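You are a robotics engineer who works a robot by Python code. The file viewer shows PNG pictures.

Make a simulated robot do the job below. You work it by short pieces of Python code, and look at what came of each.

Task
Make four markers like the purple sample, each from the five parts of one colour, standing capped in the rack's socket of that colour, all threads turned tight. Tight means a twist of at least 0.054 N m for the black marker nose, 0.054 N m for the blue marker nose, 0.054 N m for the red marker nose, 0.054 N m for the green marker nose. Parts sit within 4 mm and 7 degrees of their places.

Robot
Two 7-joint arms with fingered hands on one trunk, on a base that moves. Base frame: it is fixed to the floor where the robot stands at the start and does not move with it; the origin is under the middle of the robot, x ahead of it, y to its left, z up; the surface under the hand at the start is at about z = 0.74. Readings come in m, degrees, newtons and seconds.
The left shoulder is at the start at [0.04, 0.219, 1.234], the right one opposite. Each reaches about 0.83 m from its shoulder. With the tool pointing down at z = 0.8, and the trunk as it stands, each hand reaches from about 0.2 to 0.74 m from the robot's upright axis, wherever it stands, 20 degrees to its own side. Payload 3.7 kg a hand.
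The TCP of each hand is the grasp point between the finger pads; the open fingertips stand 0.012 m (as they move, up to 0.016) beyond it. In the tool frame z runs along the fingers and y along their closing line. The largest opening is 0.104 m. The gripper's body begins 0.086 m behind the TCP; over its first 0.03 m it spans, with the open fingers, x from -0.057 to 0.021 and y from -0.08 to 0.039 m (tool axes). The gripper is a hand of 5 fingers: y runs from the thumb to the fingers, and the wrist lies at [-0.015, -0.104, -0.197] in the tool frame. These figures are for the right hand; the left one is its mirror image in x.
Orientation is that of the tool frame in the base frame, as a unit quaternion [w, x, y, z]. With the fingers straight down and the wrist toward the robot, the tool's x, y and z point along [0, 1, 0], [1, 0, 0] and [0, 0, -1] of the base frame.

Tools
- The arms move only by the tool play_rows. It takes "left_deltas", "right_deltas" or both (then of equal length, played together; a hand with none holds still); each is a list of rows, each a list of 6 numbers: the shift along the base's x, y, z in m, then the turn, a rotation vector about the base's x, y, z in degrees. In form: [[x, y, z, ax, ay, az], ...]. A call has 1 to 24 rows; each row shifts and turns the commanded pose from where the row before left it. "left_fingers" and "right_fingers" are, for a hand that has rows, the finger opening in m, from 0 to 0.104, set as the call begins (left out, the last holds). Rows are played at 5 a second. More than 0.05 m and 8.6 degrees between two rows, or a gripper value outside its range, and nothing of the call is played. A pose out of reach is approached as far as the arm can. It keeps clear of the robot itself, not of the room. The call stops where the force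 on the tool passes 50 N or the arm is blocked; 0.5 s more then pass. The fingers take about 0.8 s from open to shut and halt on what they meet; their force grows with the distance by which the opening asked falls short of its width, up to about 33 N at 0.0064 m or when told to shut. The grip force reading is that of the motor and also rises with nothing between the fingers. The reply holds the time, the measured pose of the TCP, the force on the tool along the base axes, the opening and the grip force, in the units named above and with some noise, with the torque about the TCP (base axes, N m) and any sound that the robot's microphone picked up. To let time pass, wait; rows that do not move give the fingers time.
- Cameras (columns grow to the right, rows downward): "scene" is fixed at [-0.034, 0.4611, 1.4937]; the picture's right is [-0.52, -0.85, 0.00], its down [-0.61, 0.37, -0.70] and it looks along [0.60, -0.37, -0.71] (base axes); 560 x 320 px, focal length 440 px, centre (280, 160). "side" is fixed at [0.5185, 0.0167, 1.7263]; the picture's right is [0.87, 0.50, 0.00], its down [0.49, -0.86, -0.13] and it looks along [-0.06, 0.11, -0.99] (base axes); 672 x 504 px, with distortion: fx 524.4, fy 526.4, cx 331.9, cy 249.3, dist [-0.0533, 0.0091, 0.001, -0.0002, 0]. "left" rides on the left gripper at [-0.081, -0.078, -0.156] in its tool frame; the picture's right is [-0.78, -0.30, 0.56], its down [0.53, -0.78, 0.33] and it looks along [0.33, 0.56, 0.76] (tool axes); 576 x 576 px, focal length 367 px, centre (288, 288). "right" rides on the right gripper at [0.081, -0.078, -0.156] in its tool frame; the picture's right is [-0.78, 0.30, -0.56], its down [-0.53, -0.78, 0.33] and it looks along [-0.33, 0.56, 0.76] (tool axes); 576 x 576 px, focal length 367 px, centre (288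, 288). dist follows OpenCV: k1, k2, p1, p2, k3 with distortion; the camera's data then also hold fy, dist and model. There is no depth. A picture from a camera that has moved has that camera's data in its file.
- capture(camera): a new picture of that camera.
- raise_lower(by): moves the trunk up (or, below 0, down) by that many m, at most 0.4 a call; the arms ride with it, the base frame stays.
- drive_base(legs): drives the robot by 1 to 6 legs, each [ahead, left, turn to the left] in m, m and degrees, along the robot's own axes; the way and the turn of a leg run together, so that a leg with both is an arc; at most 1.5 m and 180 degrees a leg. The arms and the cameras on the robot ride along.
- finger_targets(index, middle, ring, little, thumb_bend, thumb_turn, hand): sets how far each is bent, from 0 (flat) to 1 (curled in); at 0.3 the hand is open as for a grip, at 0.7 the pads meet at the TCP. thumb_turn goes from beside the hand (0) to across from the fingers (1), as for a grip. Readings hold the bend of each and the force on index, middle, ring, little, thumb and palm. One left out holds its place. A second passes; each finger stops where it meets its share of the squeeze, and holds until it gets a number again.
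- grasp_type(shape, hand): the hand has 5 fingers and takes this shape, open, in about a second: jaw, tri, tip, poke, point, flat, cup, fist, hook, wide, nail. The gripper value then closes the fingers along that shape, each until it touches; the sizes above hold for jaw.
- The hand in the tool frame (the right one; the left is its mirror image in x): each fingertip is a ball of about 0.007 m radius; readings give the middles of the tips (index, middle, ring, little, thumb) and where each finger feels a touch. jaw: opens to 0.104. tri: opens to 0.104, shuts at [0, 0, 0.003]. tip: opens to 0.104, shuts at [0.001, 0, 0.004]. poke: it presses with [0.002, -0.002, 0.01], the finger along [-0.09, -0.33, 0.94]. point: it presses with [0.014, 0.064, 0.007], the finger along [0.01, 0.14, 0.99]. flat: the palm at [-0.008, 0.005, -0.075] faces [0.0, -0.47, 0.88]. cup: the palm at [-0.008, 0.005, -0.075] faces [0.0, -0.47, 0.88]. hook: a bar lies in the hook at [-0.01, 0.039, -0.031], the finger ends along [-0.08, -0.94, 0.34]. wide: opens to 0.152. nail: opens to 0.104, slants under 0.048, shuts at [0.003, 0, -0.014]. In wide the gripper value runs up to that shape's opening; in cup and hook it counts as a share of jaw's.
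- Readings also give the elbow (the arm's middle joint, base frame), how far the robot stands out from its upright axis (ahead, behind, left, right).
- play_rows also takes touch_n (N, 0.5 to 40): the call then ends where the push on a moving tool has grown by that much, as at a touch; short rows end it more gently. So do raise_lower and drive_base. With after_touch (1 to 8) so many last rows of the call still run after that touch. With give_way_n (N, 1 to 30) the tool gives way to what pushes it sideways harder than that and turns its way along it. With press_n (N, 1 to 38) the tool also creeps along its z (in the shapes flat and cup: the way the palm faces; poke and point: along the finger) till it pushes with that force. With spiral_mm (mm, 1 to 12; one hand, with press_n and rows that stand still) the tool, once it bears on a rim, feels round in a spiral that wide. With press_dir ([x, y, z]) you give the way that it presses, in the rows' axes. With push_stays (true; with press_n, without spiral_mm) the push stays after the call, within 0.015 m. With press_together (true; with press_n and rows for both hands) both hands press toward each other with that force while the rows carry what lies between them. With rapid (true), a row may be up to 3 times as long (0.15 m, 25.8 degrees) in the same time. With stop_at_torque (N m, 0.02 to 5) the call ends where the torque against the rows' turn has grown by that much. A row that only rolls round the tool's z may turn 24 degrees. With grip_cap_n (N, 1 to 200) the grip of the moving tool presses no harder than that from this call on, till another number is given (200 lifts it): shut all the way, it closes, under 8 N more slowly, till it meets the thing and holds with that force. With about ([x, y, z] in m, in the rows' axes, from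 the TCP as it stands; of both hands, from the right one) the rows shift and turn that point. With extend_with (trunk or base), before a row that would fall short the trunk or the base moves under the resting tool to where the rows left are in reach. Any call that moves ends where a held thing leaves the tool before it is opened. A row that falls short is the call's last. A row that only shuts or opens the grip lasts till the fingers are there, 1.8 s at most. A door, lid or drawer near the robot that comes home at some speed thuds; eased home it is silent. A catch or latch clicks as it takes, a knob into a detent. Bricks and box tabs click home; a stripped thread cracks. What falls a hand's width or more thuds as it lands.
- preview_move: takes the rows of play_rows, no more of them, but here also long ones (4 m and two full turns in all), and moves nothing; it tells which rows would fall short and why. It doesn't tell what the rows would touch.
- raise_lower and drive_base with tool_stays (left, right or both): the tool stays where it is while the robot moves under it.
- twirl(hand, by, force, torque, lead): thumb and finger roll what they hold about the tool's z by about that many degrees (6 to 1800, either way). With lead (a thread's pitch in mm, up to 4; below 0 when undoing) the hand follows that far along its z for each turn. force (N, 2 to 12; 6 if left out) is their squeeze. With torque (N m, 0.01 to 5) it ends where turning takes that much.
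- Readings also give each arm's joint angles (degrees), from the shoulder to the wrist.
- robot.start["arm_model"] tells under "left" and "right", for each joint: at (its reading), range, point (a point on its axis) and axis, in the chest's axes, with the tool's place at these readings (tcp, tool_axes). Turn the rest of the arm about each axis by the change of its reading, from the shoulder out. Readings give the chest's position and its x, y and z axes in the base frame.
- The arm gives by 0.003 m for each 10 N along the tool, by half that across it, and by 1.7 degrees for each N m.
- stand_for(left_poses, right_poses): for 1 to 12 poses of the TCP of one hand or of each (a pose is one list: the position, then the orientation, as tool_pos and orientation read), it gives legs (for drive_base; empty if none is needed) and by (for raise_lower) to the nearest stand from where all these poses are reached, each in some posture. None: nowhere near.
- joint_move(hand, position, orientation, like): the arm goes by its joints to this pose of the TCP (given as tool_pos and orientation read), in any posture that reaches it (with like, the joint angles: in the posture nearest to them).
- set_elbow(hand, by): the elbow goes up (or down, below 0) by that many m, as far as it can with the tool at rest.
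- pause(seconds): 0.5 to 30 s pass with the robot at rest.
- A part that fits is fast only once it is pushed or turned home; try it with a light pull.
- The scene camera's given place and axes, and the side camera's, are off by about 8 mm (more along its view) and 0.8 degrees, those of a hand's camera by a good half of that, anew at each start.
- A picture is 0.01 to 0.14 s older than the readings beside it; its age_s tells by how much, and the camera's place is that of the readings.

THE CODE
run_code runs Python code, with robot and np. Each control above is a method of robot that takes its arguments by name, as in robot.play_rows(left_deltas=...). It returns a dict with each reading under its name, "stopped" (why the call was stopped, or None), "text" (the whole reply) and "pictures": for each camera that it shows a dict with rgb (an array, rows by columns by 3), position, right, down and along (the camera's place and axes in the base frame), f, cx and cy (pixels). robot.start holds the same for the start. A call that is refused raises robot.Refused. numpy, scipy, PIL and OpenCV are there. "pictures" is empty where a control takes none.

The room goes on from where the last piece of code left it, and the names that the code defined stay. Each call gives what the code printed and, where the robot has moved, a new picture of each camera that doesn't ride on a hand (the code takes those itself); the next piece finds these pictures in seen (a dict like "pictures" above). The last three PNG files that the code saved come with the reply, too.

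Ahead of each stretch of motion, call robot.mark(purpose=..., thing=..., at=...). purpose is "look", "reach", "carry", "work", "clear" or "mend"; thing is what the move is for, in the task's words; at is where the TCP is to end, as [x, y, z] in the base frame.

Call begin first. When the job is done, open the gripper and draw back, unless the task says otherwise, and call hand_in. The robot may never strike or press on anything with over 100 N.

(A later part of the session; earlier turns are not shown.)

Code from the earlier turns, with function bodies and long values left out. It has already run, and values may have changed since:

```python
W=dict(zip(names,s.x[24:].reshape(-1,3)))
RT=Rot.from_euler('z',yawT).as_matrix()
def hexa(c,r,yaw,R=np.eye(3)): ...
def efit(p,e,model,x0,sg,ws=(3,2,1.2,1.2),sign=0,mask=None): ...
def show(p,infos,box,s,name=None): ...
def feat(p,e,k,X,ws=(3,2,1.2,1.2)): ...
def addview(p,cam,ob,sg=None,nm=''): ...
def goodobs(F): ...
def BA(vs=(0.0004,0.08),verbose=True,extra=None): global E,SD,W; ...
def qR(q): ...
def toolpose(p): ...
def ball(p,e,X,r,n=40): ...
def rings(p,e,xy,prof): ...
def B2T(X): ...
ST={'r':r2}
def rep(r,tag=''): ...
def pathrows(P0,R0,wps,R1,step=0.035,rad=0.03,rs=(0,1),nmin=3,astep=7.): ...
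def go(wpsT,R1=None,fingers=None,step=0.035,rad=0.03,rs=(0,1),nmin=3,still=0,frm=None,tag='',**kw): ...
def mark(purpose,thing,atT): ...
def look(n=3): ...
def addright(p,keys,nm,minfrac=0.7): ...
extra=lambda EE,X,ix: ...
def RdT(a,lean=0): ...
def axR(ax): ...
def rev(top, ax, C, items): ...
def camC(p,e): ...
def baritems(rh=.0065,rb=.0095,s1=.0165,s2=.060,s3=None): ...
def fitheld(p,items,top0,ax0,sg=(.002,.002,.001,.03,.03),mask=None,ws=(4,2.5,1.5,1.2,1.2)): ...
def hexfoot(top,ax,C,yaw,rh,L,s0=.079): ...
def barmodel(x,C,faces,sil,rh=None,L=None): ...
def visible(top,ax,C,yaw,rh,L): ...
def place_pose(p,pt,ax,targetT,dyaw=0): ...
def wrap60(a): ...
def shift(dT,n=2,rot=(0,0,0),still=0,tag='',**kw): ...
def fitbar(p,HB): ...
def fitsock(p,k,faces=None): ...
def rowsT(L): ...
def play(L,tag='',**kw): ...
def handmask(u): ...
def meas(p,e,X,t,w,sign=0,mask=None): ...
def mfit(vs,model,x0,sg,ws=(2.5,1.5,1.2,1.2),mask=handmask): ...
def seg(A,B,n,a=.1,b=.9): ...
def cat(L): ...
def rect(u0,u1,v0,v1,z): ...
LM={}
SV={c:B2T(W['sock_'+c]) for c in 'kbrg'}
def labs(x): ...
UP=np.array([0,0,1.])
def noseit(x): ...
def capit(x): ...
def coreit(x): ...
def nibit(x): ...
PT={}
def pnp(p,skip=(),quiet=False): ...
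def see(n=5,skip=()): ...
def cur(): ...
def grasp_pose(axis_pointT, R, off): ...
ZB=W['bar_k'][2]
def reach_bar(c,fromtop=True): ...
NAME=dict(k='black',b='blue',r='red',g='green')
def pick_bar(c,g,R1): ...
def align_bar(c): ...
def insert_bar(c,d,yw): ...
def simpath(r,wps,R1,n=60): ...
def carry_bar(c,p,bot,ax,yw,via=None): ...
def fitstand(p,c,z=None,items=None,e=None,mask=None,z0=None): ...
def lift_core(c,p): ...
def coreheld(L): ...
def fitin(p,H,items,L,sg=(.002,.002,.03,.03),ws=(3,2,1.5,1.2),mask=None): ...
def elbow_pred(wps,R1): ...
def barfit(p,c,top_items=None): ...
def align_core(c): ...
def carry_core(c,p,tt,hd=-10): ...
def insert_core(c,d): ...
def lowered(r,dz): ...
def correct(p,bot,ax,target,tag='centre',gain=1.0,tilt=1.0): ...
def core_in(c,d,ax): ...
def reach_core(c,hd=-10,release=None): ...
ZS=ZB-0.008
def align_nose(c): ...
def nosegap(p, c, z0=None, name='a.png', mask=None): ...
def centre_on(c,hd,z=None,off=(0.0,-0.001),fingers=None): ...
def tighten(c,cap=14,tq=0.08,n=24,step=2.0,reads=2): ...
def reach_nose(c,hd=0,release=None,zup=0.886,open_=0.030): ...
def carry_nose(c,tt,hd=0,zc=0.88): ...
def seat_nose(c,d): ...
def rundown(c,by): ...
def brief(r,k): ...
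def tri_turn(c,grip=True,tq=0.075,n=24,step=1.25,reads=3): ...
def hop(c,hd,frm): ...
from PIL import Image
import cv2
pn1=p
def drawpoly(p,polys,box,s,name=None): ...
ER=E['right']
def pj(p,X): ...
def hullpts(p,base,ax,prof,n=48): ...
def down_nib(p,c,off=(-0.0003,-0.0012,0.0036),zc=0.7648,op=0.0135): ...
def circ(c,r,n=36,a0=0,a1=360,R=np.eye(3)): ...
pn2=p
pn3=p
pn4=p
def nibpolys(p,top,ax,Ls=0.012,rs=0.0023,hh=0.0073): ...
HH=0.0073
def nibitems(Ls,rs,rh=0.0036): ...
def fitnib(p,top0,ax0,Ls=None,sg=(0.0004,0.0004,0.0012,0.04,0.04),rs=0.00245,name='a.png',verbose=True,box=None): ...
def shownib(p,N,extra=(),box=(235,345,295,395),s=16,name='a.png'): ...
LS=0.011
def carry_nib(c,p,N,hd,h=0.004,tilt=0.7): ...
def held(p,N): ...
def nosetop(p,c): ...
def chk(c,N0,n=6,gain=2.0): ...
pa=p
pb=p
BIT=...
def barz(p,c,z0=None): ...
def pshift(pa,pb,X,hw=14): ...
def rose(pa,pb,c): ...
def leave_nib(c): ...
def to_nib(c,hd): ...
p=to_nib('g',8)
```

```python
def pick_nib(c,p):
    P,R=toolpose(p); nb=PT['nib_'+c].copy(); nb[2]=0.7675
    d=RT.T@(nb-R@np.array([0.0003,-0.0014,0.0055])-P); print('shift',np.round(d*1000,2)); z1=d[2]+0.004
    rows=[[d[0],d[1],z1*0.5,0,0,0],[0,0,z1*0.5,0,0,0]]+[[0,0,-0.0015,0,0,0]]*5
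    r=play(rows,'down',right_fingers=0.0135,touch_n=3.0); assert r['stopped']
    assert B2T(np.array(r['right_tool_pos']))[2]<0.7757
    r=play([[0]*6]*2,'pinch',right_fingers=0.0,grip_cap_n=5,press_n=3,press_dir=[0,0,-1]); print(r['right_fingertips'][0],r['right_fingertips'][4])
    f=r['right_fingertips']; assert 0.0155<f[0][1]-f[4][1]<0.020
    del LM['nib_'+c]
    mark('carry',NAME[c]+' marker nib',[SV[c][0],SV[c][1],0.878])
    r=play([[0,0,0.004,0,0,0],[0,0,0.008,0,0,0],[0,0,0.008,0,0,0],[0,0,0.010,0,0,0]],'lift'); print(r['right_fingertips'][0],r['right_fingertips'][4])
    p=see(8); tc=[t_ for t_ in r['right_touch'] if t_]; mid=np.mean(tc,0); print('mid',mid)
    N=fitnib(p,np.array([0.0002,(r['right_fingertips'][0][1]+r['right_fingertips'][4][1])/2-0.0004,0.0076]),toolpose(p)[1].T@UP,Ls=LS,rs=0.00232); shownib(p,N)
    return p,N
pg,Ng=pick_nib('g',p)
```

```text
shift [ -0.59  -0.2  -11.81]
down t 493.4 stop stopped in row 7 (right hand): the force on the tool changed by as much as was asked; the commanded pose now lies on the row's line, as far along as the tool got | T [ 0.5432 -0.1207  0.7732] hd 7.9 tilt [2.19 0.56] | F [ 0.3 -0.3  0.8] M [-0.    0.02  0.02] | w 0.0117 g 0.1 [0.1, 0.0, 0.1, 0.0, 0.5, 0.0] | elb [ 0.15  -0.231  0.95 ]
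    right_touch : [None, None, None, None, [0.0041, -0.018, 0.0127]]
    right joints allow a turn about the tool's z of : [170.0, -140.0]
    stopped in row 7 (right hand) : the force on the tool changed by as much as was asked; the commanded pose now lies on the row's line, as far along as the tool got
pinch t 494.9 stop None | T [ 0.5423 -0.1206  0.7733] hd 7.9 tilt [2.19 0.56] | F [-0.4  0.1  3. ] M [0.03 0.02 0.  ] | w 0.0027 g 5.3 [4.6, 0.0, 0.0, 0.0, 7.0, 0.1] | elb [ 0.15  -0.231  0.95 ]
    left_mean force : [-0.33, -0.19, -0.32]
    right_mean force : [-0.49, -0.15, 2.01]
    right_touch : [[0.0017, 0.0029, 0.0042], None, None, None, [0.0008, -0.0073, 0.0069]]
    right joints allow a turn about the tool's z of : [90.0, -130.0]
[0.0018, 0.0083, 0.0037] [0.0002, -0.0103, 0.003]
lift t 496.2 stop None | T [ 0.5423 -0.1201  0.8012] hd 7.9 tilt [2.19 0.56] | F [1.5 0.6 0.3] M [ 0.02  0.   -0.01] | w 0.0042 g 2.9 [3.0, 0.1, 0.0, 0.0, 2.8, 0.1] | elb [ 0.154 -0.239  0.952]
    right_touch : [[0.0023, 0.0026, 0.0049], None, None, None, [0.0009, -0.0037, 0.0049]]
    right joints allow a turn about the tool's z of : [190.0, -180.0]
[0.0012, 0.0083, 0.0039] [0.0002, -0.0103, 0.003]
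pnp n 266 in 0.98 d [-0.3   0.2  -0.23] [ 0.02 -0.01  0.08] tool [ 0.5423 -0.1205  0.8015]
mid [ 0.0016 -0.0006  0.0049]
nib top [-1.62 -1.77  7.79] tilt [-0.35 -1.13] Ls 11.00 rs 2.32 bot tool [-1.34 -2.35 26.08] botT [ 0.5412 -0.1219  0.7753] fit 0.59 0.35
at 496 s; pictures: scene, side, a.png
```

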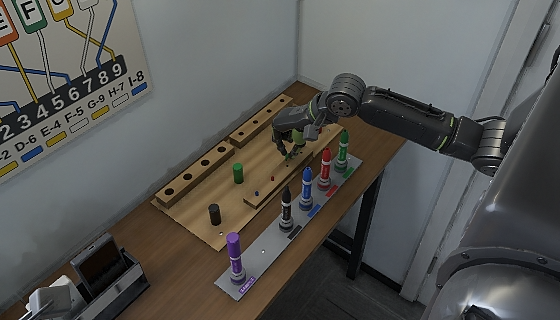

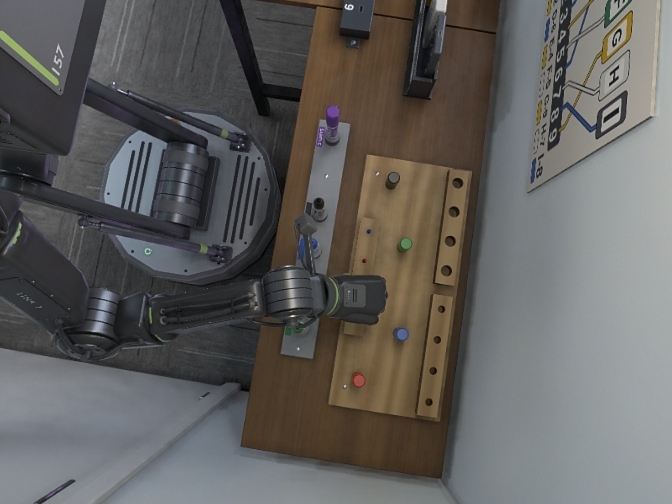

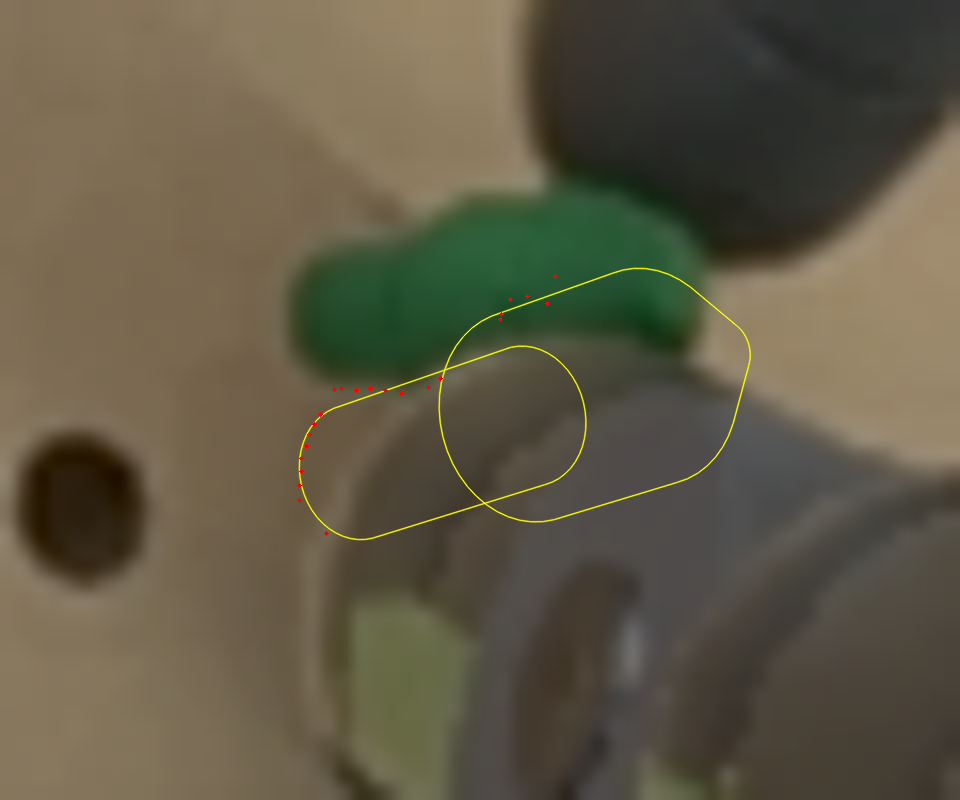

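```python
def rendermask(p,top,ax,Ls,box,ss=6,rs=0.00235,rh=0.0036,cone=0.0045):
    x0,y0,x1,y1=box; m=np.zeros(((y1-y0)*ss,(x1-x0)*ss),np.uint8)
    for q in (hullpts(p,top,ax,[(rh,0),(rh,-HH),(0.001,cone)]),hullpts(p,top,ax,[(rs,-HH),(rs,-HH-Ls)])):
        cv2.fillConvexPoly(m,np.int32(((q-[x0,y0])*ss-0.5)*16),255,cv2.LINE_AA,4)
    return cv2.GaussianBlur(cv2.resize(m.astype(np.float32)/255,(x1-x0,y1-y0),interpolation=cv2.INTER_AREA),(0,0),0.7)
p=pg; box=(240,345,290,385); im=p['rgb'][box[1]:box[3],box[0]:box[2]]
gch=(im[...,1]-im[...,0])/(im.sum(2)+20)
Image.fromarray(np.uint8(np.clip((gch+0.1)/0.4,0,1)*255)).resize((1000,800),Image.NEAREST).save('b.png')
drawpoly(p,[],box,20,'a.png');
```

```text
at 496 s; pictures: b.png, a.png
```

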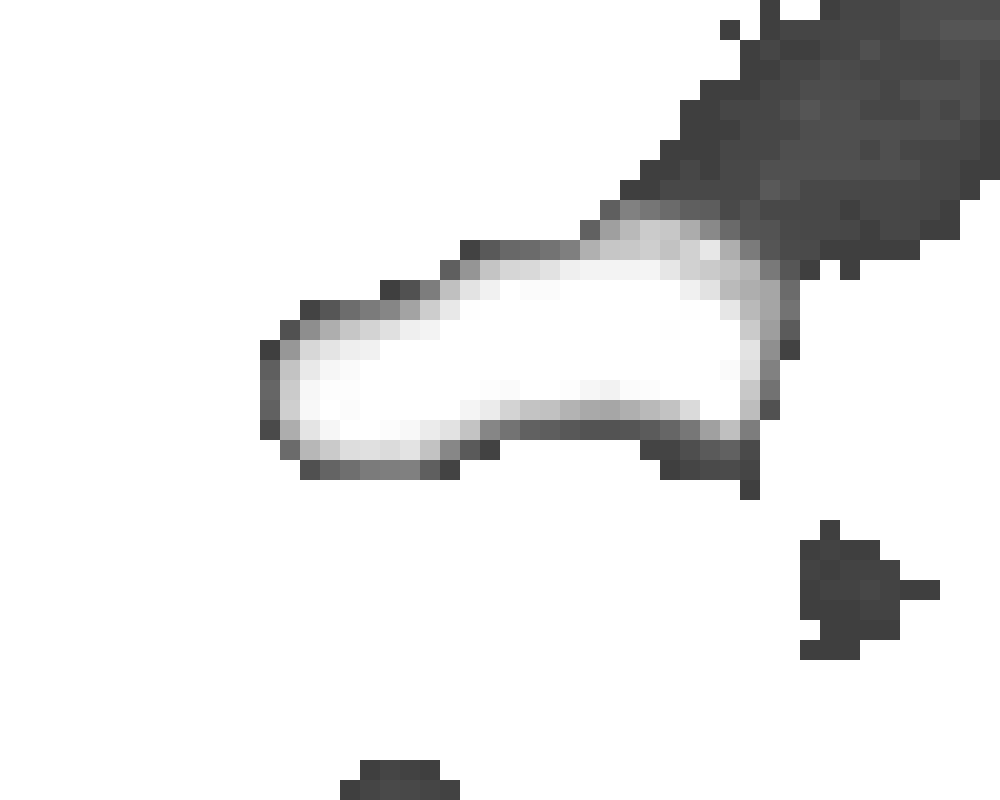

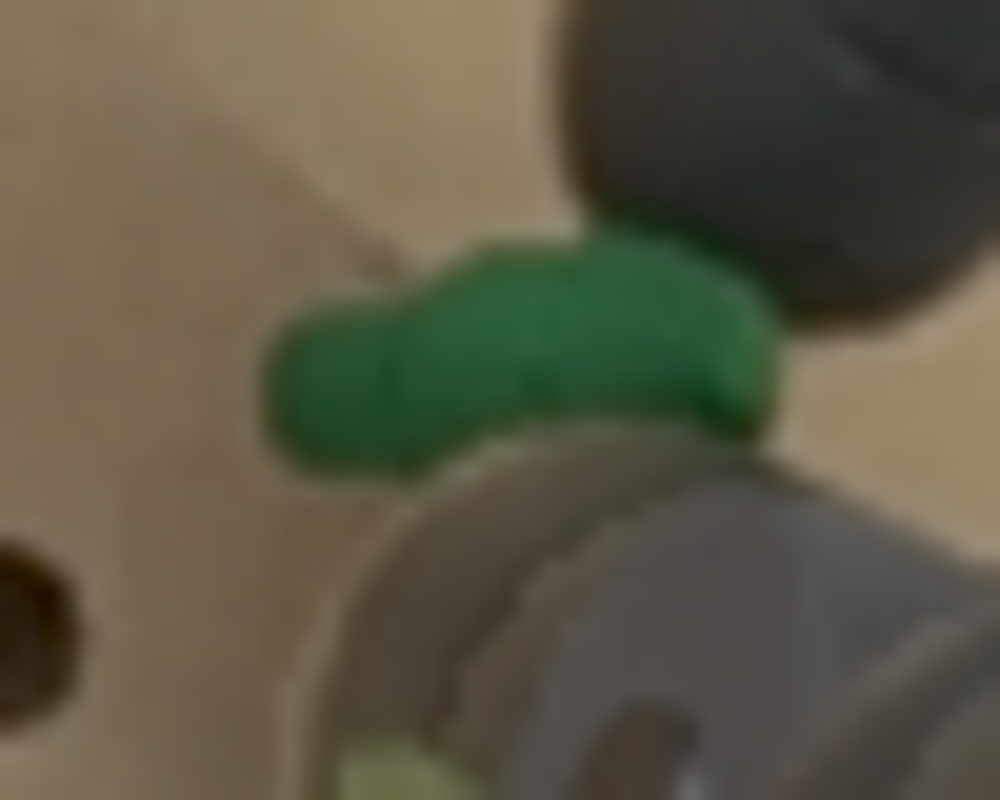

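```python
# calibrate the head on the standing nibs
def headit(rh,hh,cone,rt): return [('s',rh,0.0005,rh,hh-0.0005,(1,-1),6),('c',rh,hh,-80,90,12),('s',rt,-cone+0.0004,rh,-0.0004,(1,-1),5),('c',rt,-cone,130,240,4)]
vs=[(pn1,ER),(pn2,ER),(pn3,ER),(pn4,ER)]
res=[]
for c in 'br':
    nb=PT['nib_'+c]
    x,inf=mfit(vs,lambda x,C:rev(np.array([x[0],x[1],x[2]+x[4]]),UP,C,headit(*x[3:7])),[nb[0],nb[1],0.759,0.0036,0.0073,0.0045,0.001],[.001,.001,.0005,.0003,.001,.001,.0004],ws=(2,1.5,1.2,1.2))
    print(c,B2T(x[:3]),(x[3:]*1e3).round(2),inf); res.append(x[3:])
RH,HHm,CONE,RTIP=np.mean(res,0)
def nibitems2(Ls,rs,full=True):
    it=[('s',RH,0.003,RH,HH,(-1,),6),('c',RH,HH,-90,-50,5),('s',rs,HH+0.0055,rs,HH+Ls-0.0005,(-1,),7),('c',rs,HH+Ls,-90,90,16)]
    if full: it+=[('s',rs,HH+0.0075,rs,HH+Ls,(1,),4),('s',RTIP,-CONE+0.0003,RH,-0.002,(1,),4),('c',RTIP,-CONE,160,200,3)]
    return it
def fitnib2(p,top0,ax0,sg=(0.0005,0.0005,0.001,0.15,0.15),Ls=LS,rs=0.00232,full=True,ws=(2.5,1.5,1.2,1.0)):
    t,R=toolpose(p); C=camC(p,ER); a0=R@ax0
    def m(y): return rev(t+R@y[:3],np.array([y[3],y[4],1.]),C,nibitems2(Ls,rs,full))
    y,inf=efit(p,ER,m,[*top0,*(a0[:2]/a0[2])],sg,ws=ws)
    ax=np.array([y[3],y[4],1.]); ax/=np.linalg.norm(ax); top=t+R@y[:3]; bot=top-ax*(HH+Ls)
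    print('nib top',(y[:3]*1e3).round(2),'tilt',np.degrees(B2T(ax)[:2]).round(2),'bot tool',(R.T@(bot-t)*1e3).round(2),'botT',B2T(bot),'fit',round(inf['frac'],2),round(inf['rms'],2))
    return dict(top=y[:3],ax=R.T@ax,Ls=Ls,rs=rs,bot=bot,axw=ax,topw=top,inf=inf)
top0=np.array([0.0016,-0.001,0.0068]); b0=np.array([0.0025,0.0008,0.025]); a0=(top0-b0)/np.linalg.norm(top0-b0)
for full in (False,True):
    Ng=fitnib2(pg,top0,a0,full=full)
shownib(pg,Ng,box=(240,345,290,385),s=20)
```

```text
b [ 0.5415 -0.0095  0.7582] [3.67 7.29 4.78 1.41] {'n': 138, 'frac': np.float64(1.0), 'med': np.float64(0.09529154389048472)}
r [ 0.5415 -0.0648  0.7586] [3.61 7.53 5.52 0.73] {'n': 142, 'frac': np.float64(1.0), 'med': np.float64(0.10028506625576357)}
nib top [ 1.37 -1.17  6.57] tilt [-11.5   -1.69] bot tool [ 1.35  1.81 24.62] botT [ 0.5449 -0.1187  0.777 ] fit 0.97 0.09
nib top [ 1.38 -1.19  6.39] tilt [-11.31  -1.88] bot tool [ 1.42  1.74 24.45] botT [ 0.5448 -0.1186  0.7771] fit 0.89 0.1
at 496 s; pictures: a.png
```

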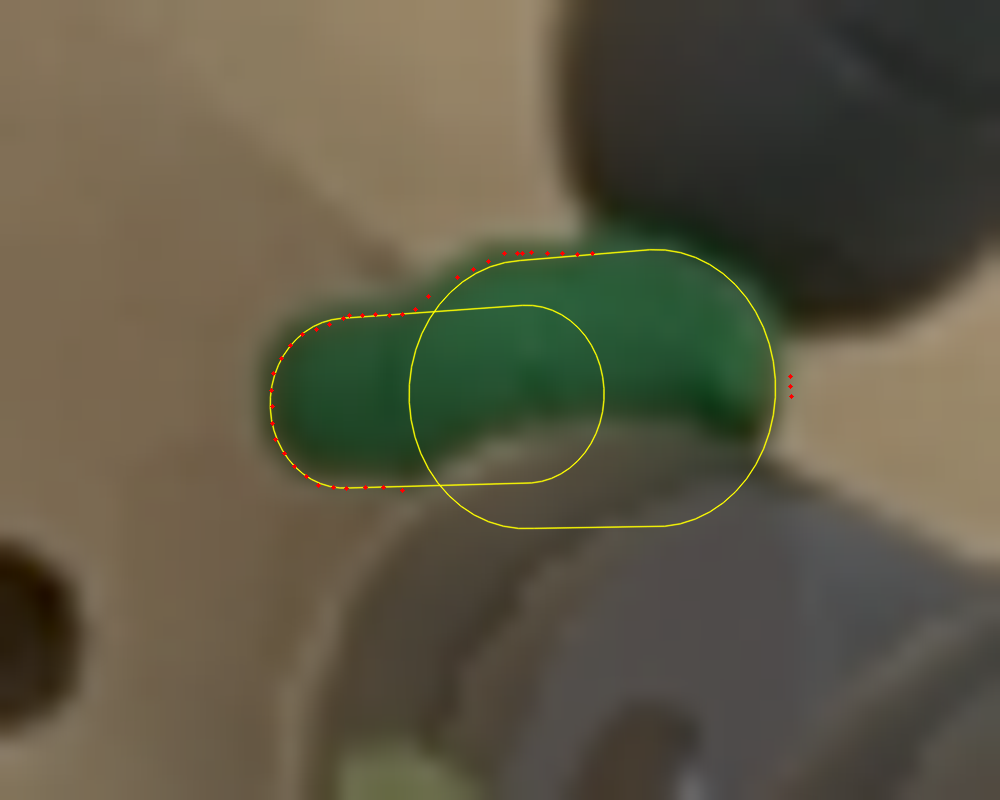

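```python
r=carry_nib('g',pg,Ng,-8,h=0.005,tilt=0.85)
print(r['right_fingertips'][0],r['right_fingertips'][4],r['right_joint angles'])
p,N,Cn,d=chk('g',Ng,gain=1.3)
N2=fitnib2(p,Ng['top'],Ng['ax'],sg=(0.0003,0.0003,0.0003,0.03,0.03),full=False,ws=(1.5,1.2,1.0)); shownib(p,N2,box=(235,340,290,390),s=18,name='b.png')
```

```text
elbow will be [ 0.142 -0.248  0.952] min v -0.250 q [   9.   26.   -4.  121.    8. -106.   38.]
carry t 498.4 stop None | T [ 0.4477 -0.201   0.8924] hd -7.7 tilt [-7.43  0.66] | F [-0.7 -0.6  0.1] M [ 0.01 -0.01  0.01] | w 0.0013 g 3.2 [2.8, 0.1, 0.0, 0.0, 2.6, 0.1] | elb [ 0.118 -0.288  0.973]
    right_touch : [[0.0019, 0.0024, 0.0045], None, None, None, [0.0015, -0.0044, 0.0054]]
    right joints allow a turn about the tool's z of : [40.0, -210.0]
aim [ 0.448  -0.2019  0.8922]
[0.0012, 0.0083, 0.0039] [0.0002, -0.0103, 0.003] [4.0, 34.6, -0.5, 121.9, 26.4, -92.9, 24.9]
pnp n 311 in 0.95 d [ 0.45 -0.42  0.35] [ 0.05 -0.03  0.04] tool [ 0.4488 -0.2019  0.8925]
g gap mm 0.46 top off [0.0229 0.0214] 0.74
shank end - bore mm [ 0.8  -0.17  5.35] tilt [-1.8   0.38]
nib top [ 1.33 -1.35  6.38] tilt [ 0.2  -2.52] bot tool [ 2.2   0.83 24.53] botT [ 0.4467 -0.1995  0.8681] fit 0.97 0.19
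at 498 s; pictures: scene, side, a.png, b.png
```

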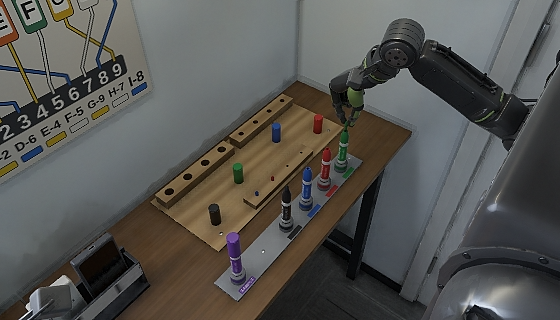

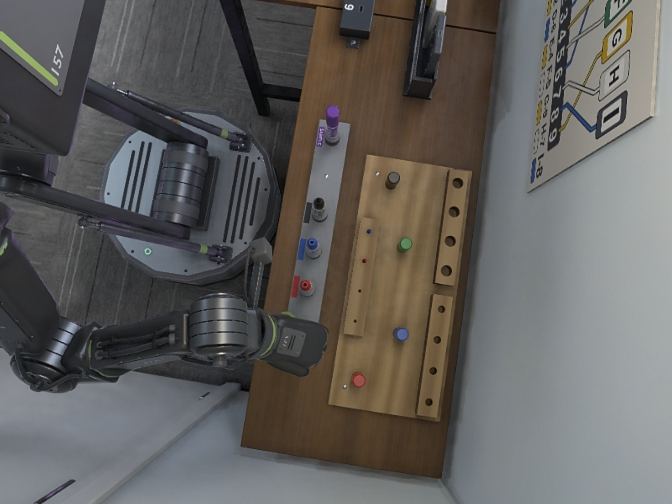

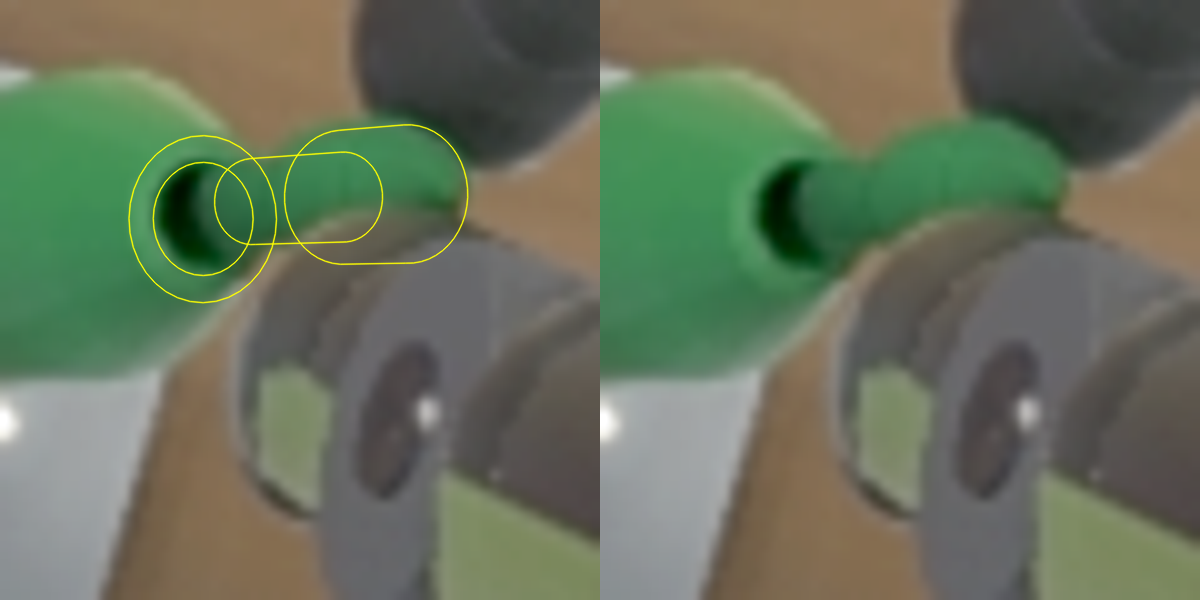

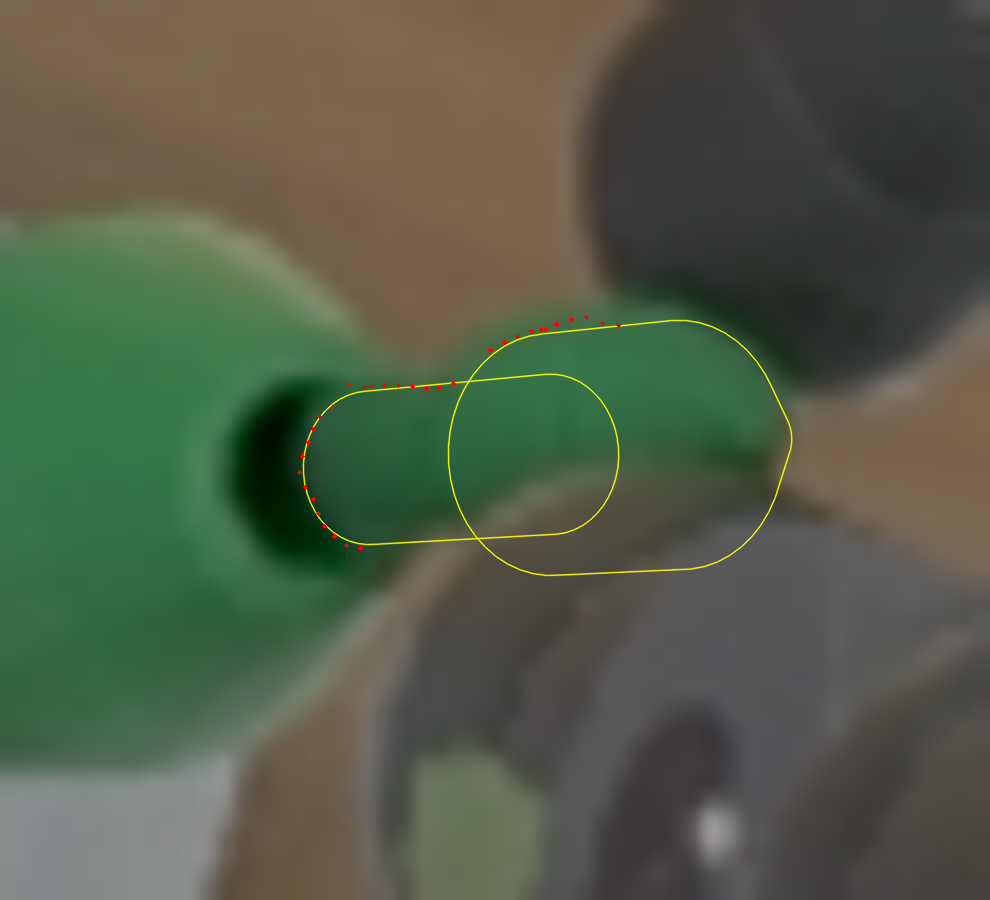

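```python
def blend(A,B,w):
    M=dict(A); M['top']=A['top']*(1-w)+B['top']*w; a=A['ax']*(1-w)+B['ax']*w; M['ax']=a/np.linalg.norm(a); return M
Ng2=blend(Ng,N2,0.6); N=held(p,Ng2); d=B2T(N['bot'])-B2T(Cn); print(d*1e3)
mark('work','green marker nib',[0.4485,-0.202,0.877])
r=play([[-d[0],-d[1],-0.0015,0,0,0],[0,0,0.002+0.0015-d[2],0,0,0]],'centre')
p,N,Cn,d=chk('g',Ng2,gain=1.3)
```

```text
[0.3242 0.3702 5.3604]
centre t 499.1 stop None | T [ 0.4484 -0.202   0.8894] hd -7.7 tilt [-7.52  0.6 ] | F [-0.1  0.5  0.1] M [ 0.01 -0.04  0.01] | w 0.0013 g 2.8 [2.7, 0.1, 0.1, 0.1, 2.6, 0.0] | elb [ 0.118 -0.288  0.974]
    right_touch : [[0.0022, 0.0031, 0.005], None, None, None, [0.0011, -0.0042, 0.0049]]
    right joints allow a turn about the tool's z of : [40.0, -210.0]
pnp n 297 in 0.97 d [1.2  0.02 0.4 ] [ 0.01 -0.05  0.02] tool [ 0.4489 -0.2026  0.8888]
g gap mm 0.19 top off [ 0.0081 -0.0539] 0.73
shank end - bore mm [ 0.38 -0.21  1.64] tilt [-0.44 -1.32]
at 499 s; pictures: scene, side, a.png
```

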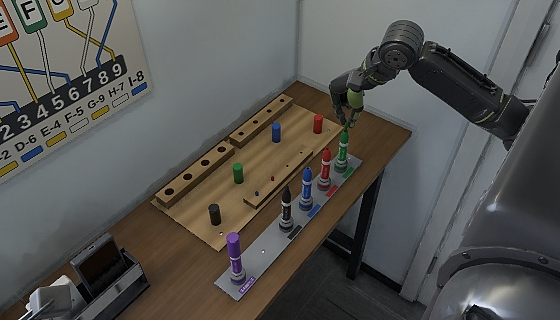

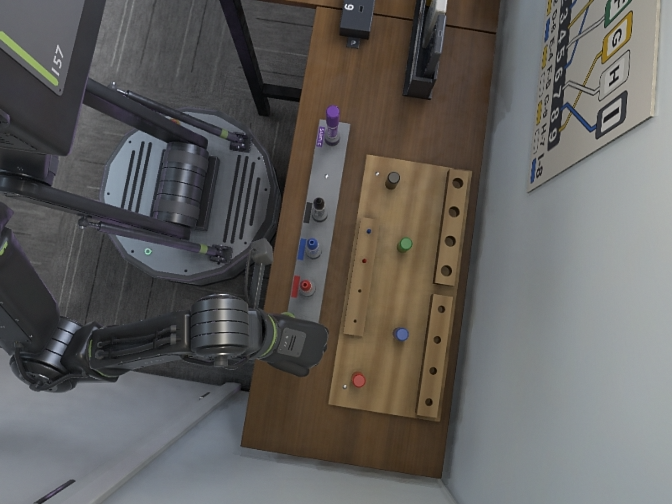

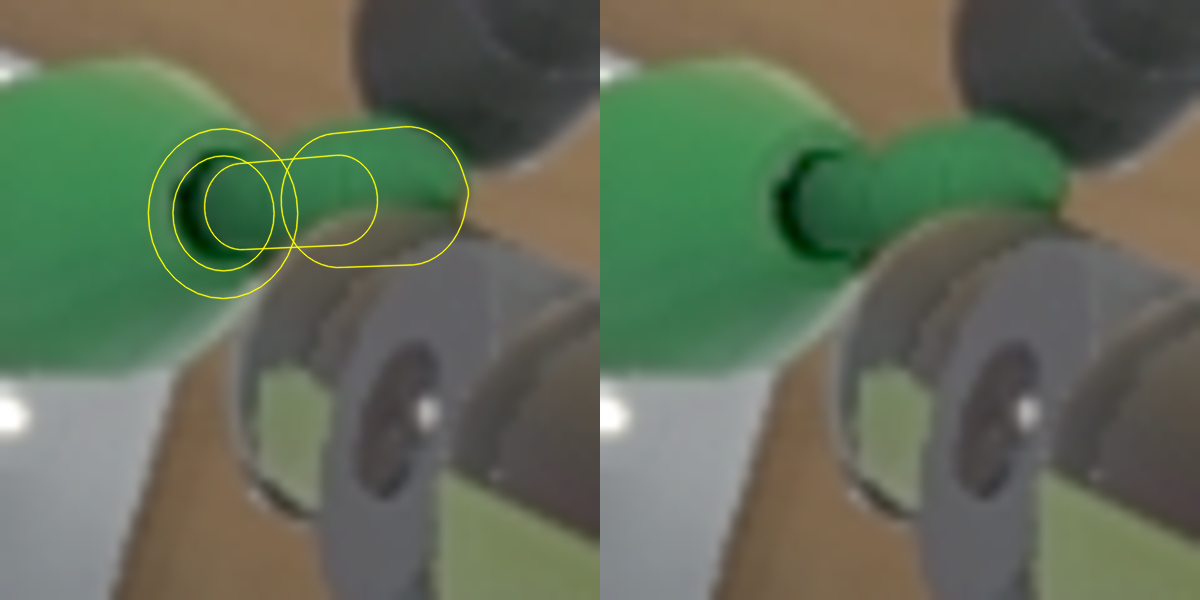

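```python
def insert_nib(c,N0,d,gain=1.3):
    z0=B2T(np.array(ST['r']['right_tool_pos']))[2]; n=int(np.ceil((d[2]+LS+0.002)/0.0015))
    r=play([[-d[0]*0.7,-d[1]*0.7,-0.0012,0,0,0]]+[[0,0,-0.0015,0,0,0]]*n,'insert',touch_n=2.0)
    print('sunk',z0-B2T(np.array(r['right_tool_pos']))[2]); print(r['right_fingertips'][0],r['right_fingertips'][4])
    return r,chk(c,N0,gain=gain)
r,(p,N,Cn,d)=insert_nib('g',Ng2,d)
```

```text
insert t 501.7 stop stopped in row 10 (right hand): the force on the tool changed by as much as was asked; the commanded pose now lies on the row's line, as far along as the tool got | T [ 0.4485 -0.2022  0.8778] hd -7.7 tilt [-7.52  0.6 ] | F [-0.5  0.5  0. ] M [-0.02 -0.02  0.01] | w 0.0013 g 2.8 [2.9, 0.0, 0.0, 0.0, 2.8, 0.1] | elb [ 0.113 -0.284  0.969]
    right_touch : [[0.0015, 0.0031, 0.005], None, None, None, [0.0008, -0.0039, 0.0045]]
    right joints allow a turn about the tool's z of : [80.0, -210.0]
    heard : snap
    stopped in row 10 (right hand) : the force on the tool changed by as much as was asked; the commanded pose now lies on the row's line, as far along as the tool got
sunk 0.011599999999999944
[0.0012, 0.0083, 0.0039] [0.0002, -0.0103, 0.003]
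pnp n 282 in 0.96 d [-0.62  0.09  0.1 ] [-0.12 -0.1   0.04] tool [ 0.4483 -0.2032  0.8774]
g gap mm 0.08 top off [-0.1686 -0.8384] 0.7
shank end - bore mm [-0.    0.16 -9.78] tilt [-0.46 -1.34]
at 502 s; pictures: scene, side, a.png
```

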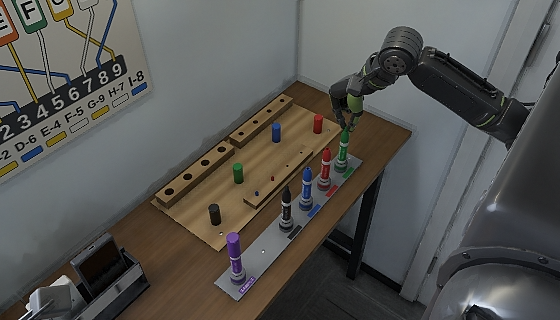

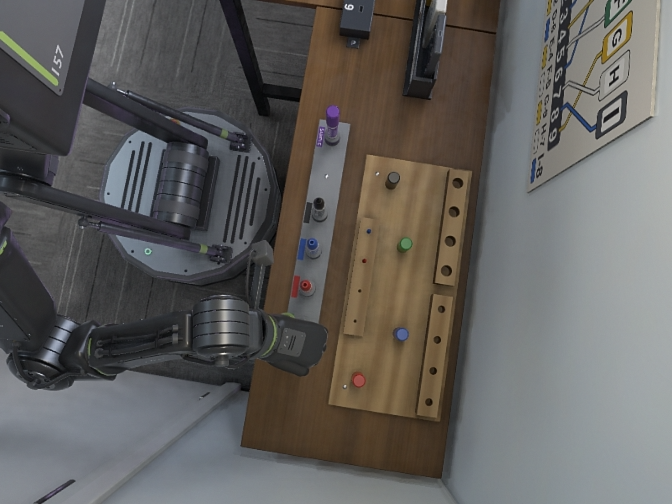

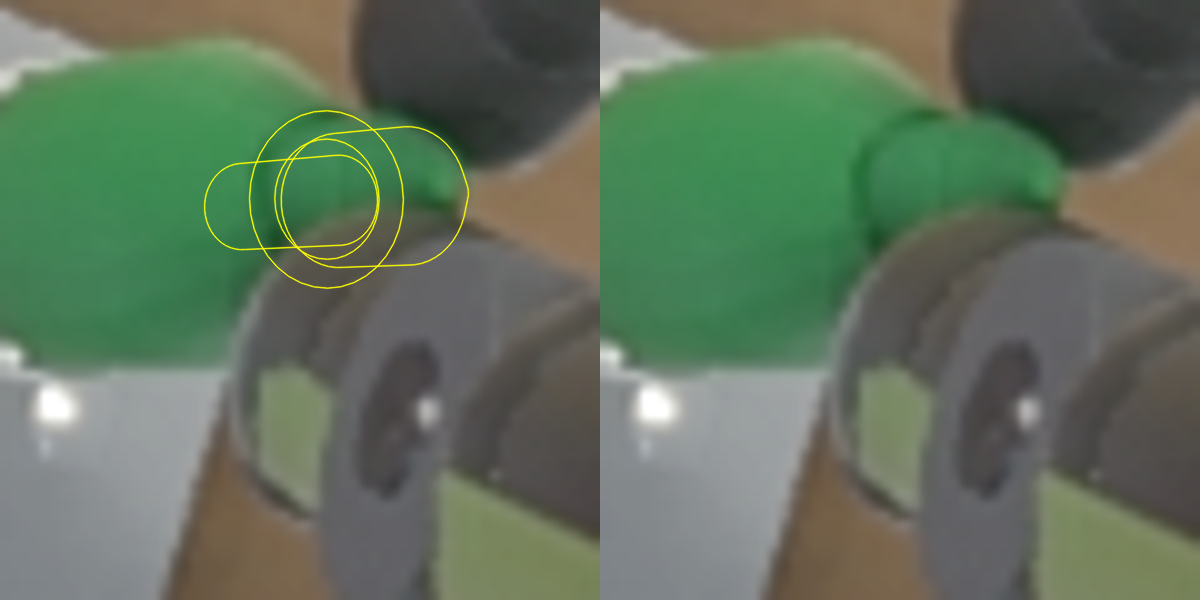

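```python
def rose(pa,pb,c):
    sk=W['sock_'+c]; C=camC(pa,ER); d=(C-sk)*[1,1,0]; d/=np.linalg.norm(d); out=[]
    side=(toolpose(pb)[0]-toolpose(pa)[0])*[1,1,0]
    for z in (ZS-0.004,ZB-0.061):
        X=np.array([sk[0],sk[1],z])+0.0095*d; X2=X+side*(z-0.757)/(0.87-0.757)
        s=pshift(pa,pb,X,9); e=s-(pj(pb,X2)[0]-pj(pa,X)[0]); g=(pj(pb,X+[0,0,0.001])[0]-pj(pb,X)[0])
        out.append(e@g/(g@g))
    print('marker rose mm',np.round(out,2),'hand rose mm',round((toolpose(pb)[0][2]-toolpose(pa)[0][2])*1e3,2),'hand side',np.round((RT.T@side)[:2]*1e3,2)); return out
def press_pull(c,f=3.5,box=(150,320,310,430)):
    r=play([[0]*6]*3,'press',press_n=f,press_dir=[0,0,-1]); pa=see(5)
    r=play([[0,0,0.002,0,0,0],[0,0,0.0025,0,0,0]],'pull'); pb=see(5)
    Image.fromarray(np.vstack([drawpoly(pa,[],box,5),drawpoly(pb,[],box,5)])).save('a.png')
    return rose(pa,pb,c)
press_pull('g',3.0)
```

```text
press t 502.8 stop None | T [ 0.4478 -0.2016  0.8766] hd -7.7 tilt [-7.43  0.66] | F [-0.8 -0.2  3.1] M [ 0.02  0.02 -0.04] | w 0.0026 g 5.1 [4.0, 0.0, 0.0, 0.0, 4.7, 0.1] | elb [ 0.113 -0.284  0.969]
    left_mean force : [0.02, -0.33, 0.06]
    right_mean force : [0.22, -0.1, 2.05]
    right_touch : [[0.0017, 0.0026, 0.0041], None, None, None, [0.0013, -0.0043, 0.0053]]
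    right joints allow a turn about the tool's z of : [80.0, -210.0]
pnp n 281 in 0.96 d [0.32 0.37 0.39] [-0.   -0.01  0.09] tool [ 0.4485 -0.2028  0.8763]
pull t 503.7 stop None | T [ 0.4481 -0.203   0.8795] hd -7.7 tilt [-7.52  0.6 ] | F [-0.5  0.7 -0.9] M [ 0.02  0.02 -0.01] | w 0.0022 g 2.8 [2.6, 0.1, 0.0, 0.1, 2.8, 0.0] | elb [ 0.112 -0.286  0.969]
    right_touch : [[0.0025, 0.0041, 0.0046], None, None, None, [0.0016, -0.0039, 0.0054]]
    right joints allow a turn about the tool's z of : [80.0, -210.0]
pnp n 286 in 0.97 d [ 0.76 -0.71  0.82] [-0.06 -0.04  0.11] tool [ 0.4484 -0.2032  0.8791]
marker rose mm [1.19 2.14] hand rose mm 2.76 hand side [-0.06 -0.46]
at 504 s; pictures: scene, side, a.png
```

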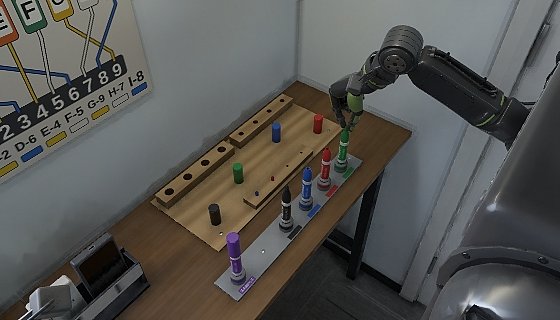

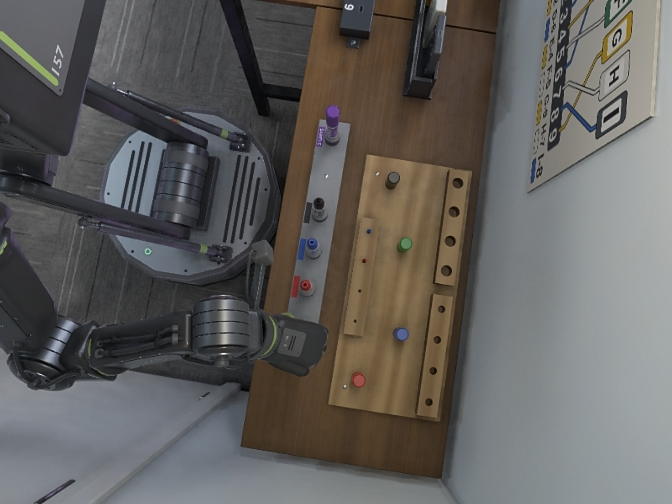

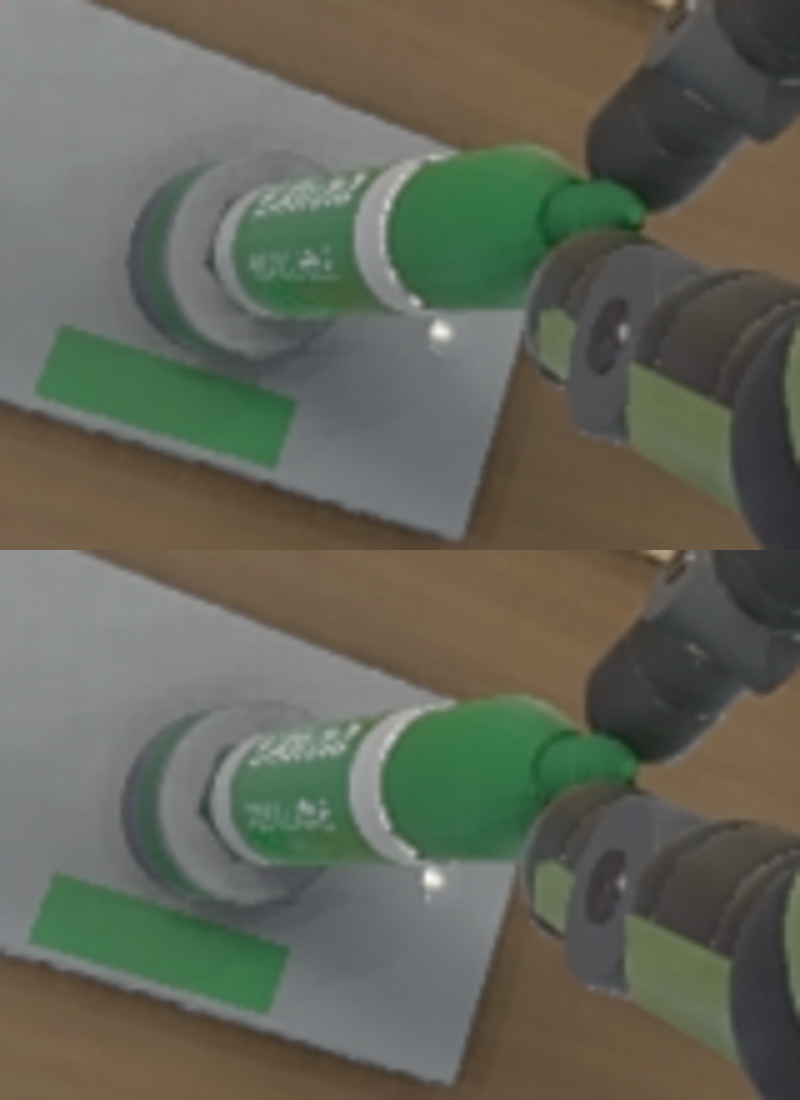

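```python
leave_nib('g')
p=to_nib('r',8)
```

```text
set down t 504.5 stop None | T [ 0.4483 -0.2023  0.8778] hd -7.8 tilt [-7.53  0.6 ] | F [ 0.1 -0.5 -0.2] M [-0.    0.02 -0.04] | w 0.0028 g 3.2 [2.5, 0.0, 0.1, 0.0, 3.0, 0.1] | elb [ 0.112 -0.287  0.969]
    right_touch : [[0.002, 0.003, 0.0053], None, None, None, [0.0014, -0.004, 0.0047]]
    right joints allow a turn about the tool's z of : [80.0, -210.0]
open t 505.9 stop None | T [ 0.4483 -0.2023  0.8778] hd -7.8 tilt [-7.59  0.7 ] | F [-0.2  0.2  0.5] M [0.01 0.02 0.01] | w 0.017 g 0.0 [0.0, 0.1, 0.1, 0.1, 0.1, 0.0] | elb [ 0.112 -0.287  0.969]
    left_mean force : [-0.21, 0.06, 0.19]
    right_mean force : [0.0, -0.13, 0.2]
    right joints allow a turn about the tool's z of : [80.0, -210.0]
pnp n 290 in 0.97 d [ 0.86 -0.26  0.56] [ 0.09  0.07 -0.04] tool [ 0.4485 -0.203   0.877 ]
elbow will be [ 0.175 -0.184  0.938] min v -0.290 q [ 15.  15. -26.  96.  -4. -74.  41.]
to nib t 508.6 stop None | T [ 0.5412 -0.0628  0.7847] hd 8.0 tilt [2.03 0.58] | F [0.2 0.  0.7] M [ 0.04  0.   -0.02] | w 0.0167 g 0.0 [0.0, 0.1, 0.0, 0.0, 0.0, 0.1] | elb [ 0.162 -0.209  0.943]
    right joints allow a turn about the tool's z of : [70.0, -160.0]
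pnp n 270 in 0.94 d [-0.16 -0.77  0.08] [-0.01 -0.04  0.01] tool [ 0.5412 -0.0634  0.7849]
nib in tool [-1.49 -0.68 17.39] [0.0004, 0.0163, 0.0035] [0.0, -0.0174, 0.002]
at 509 s; pictures: scene, side, a.png
```

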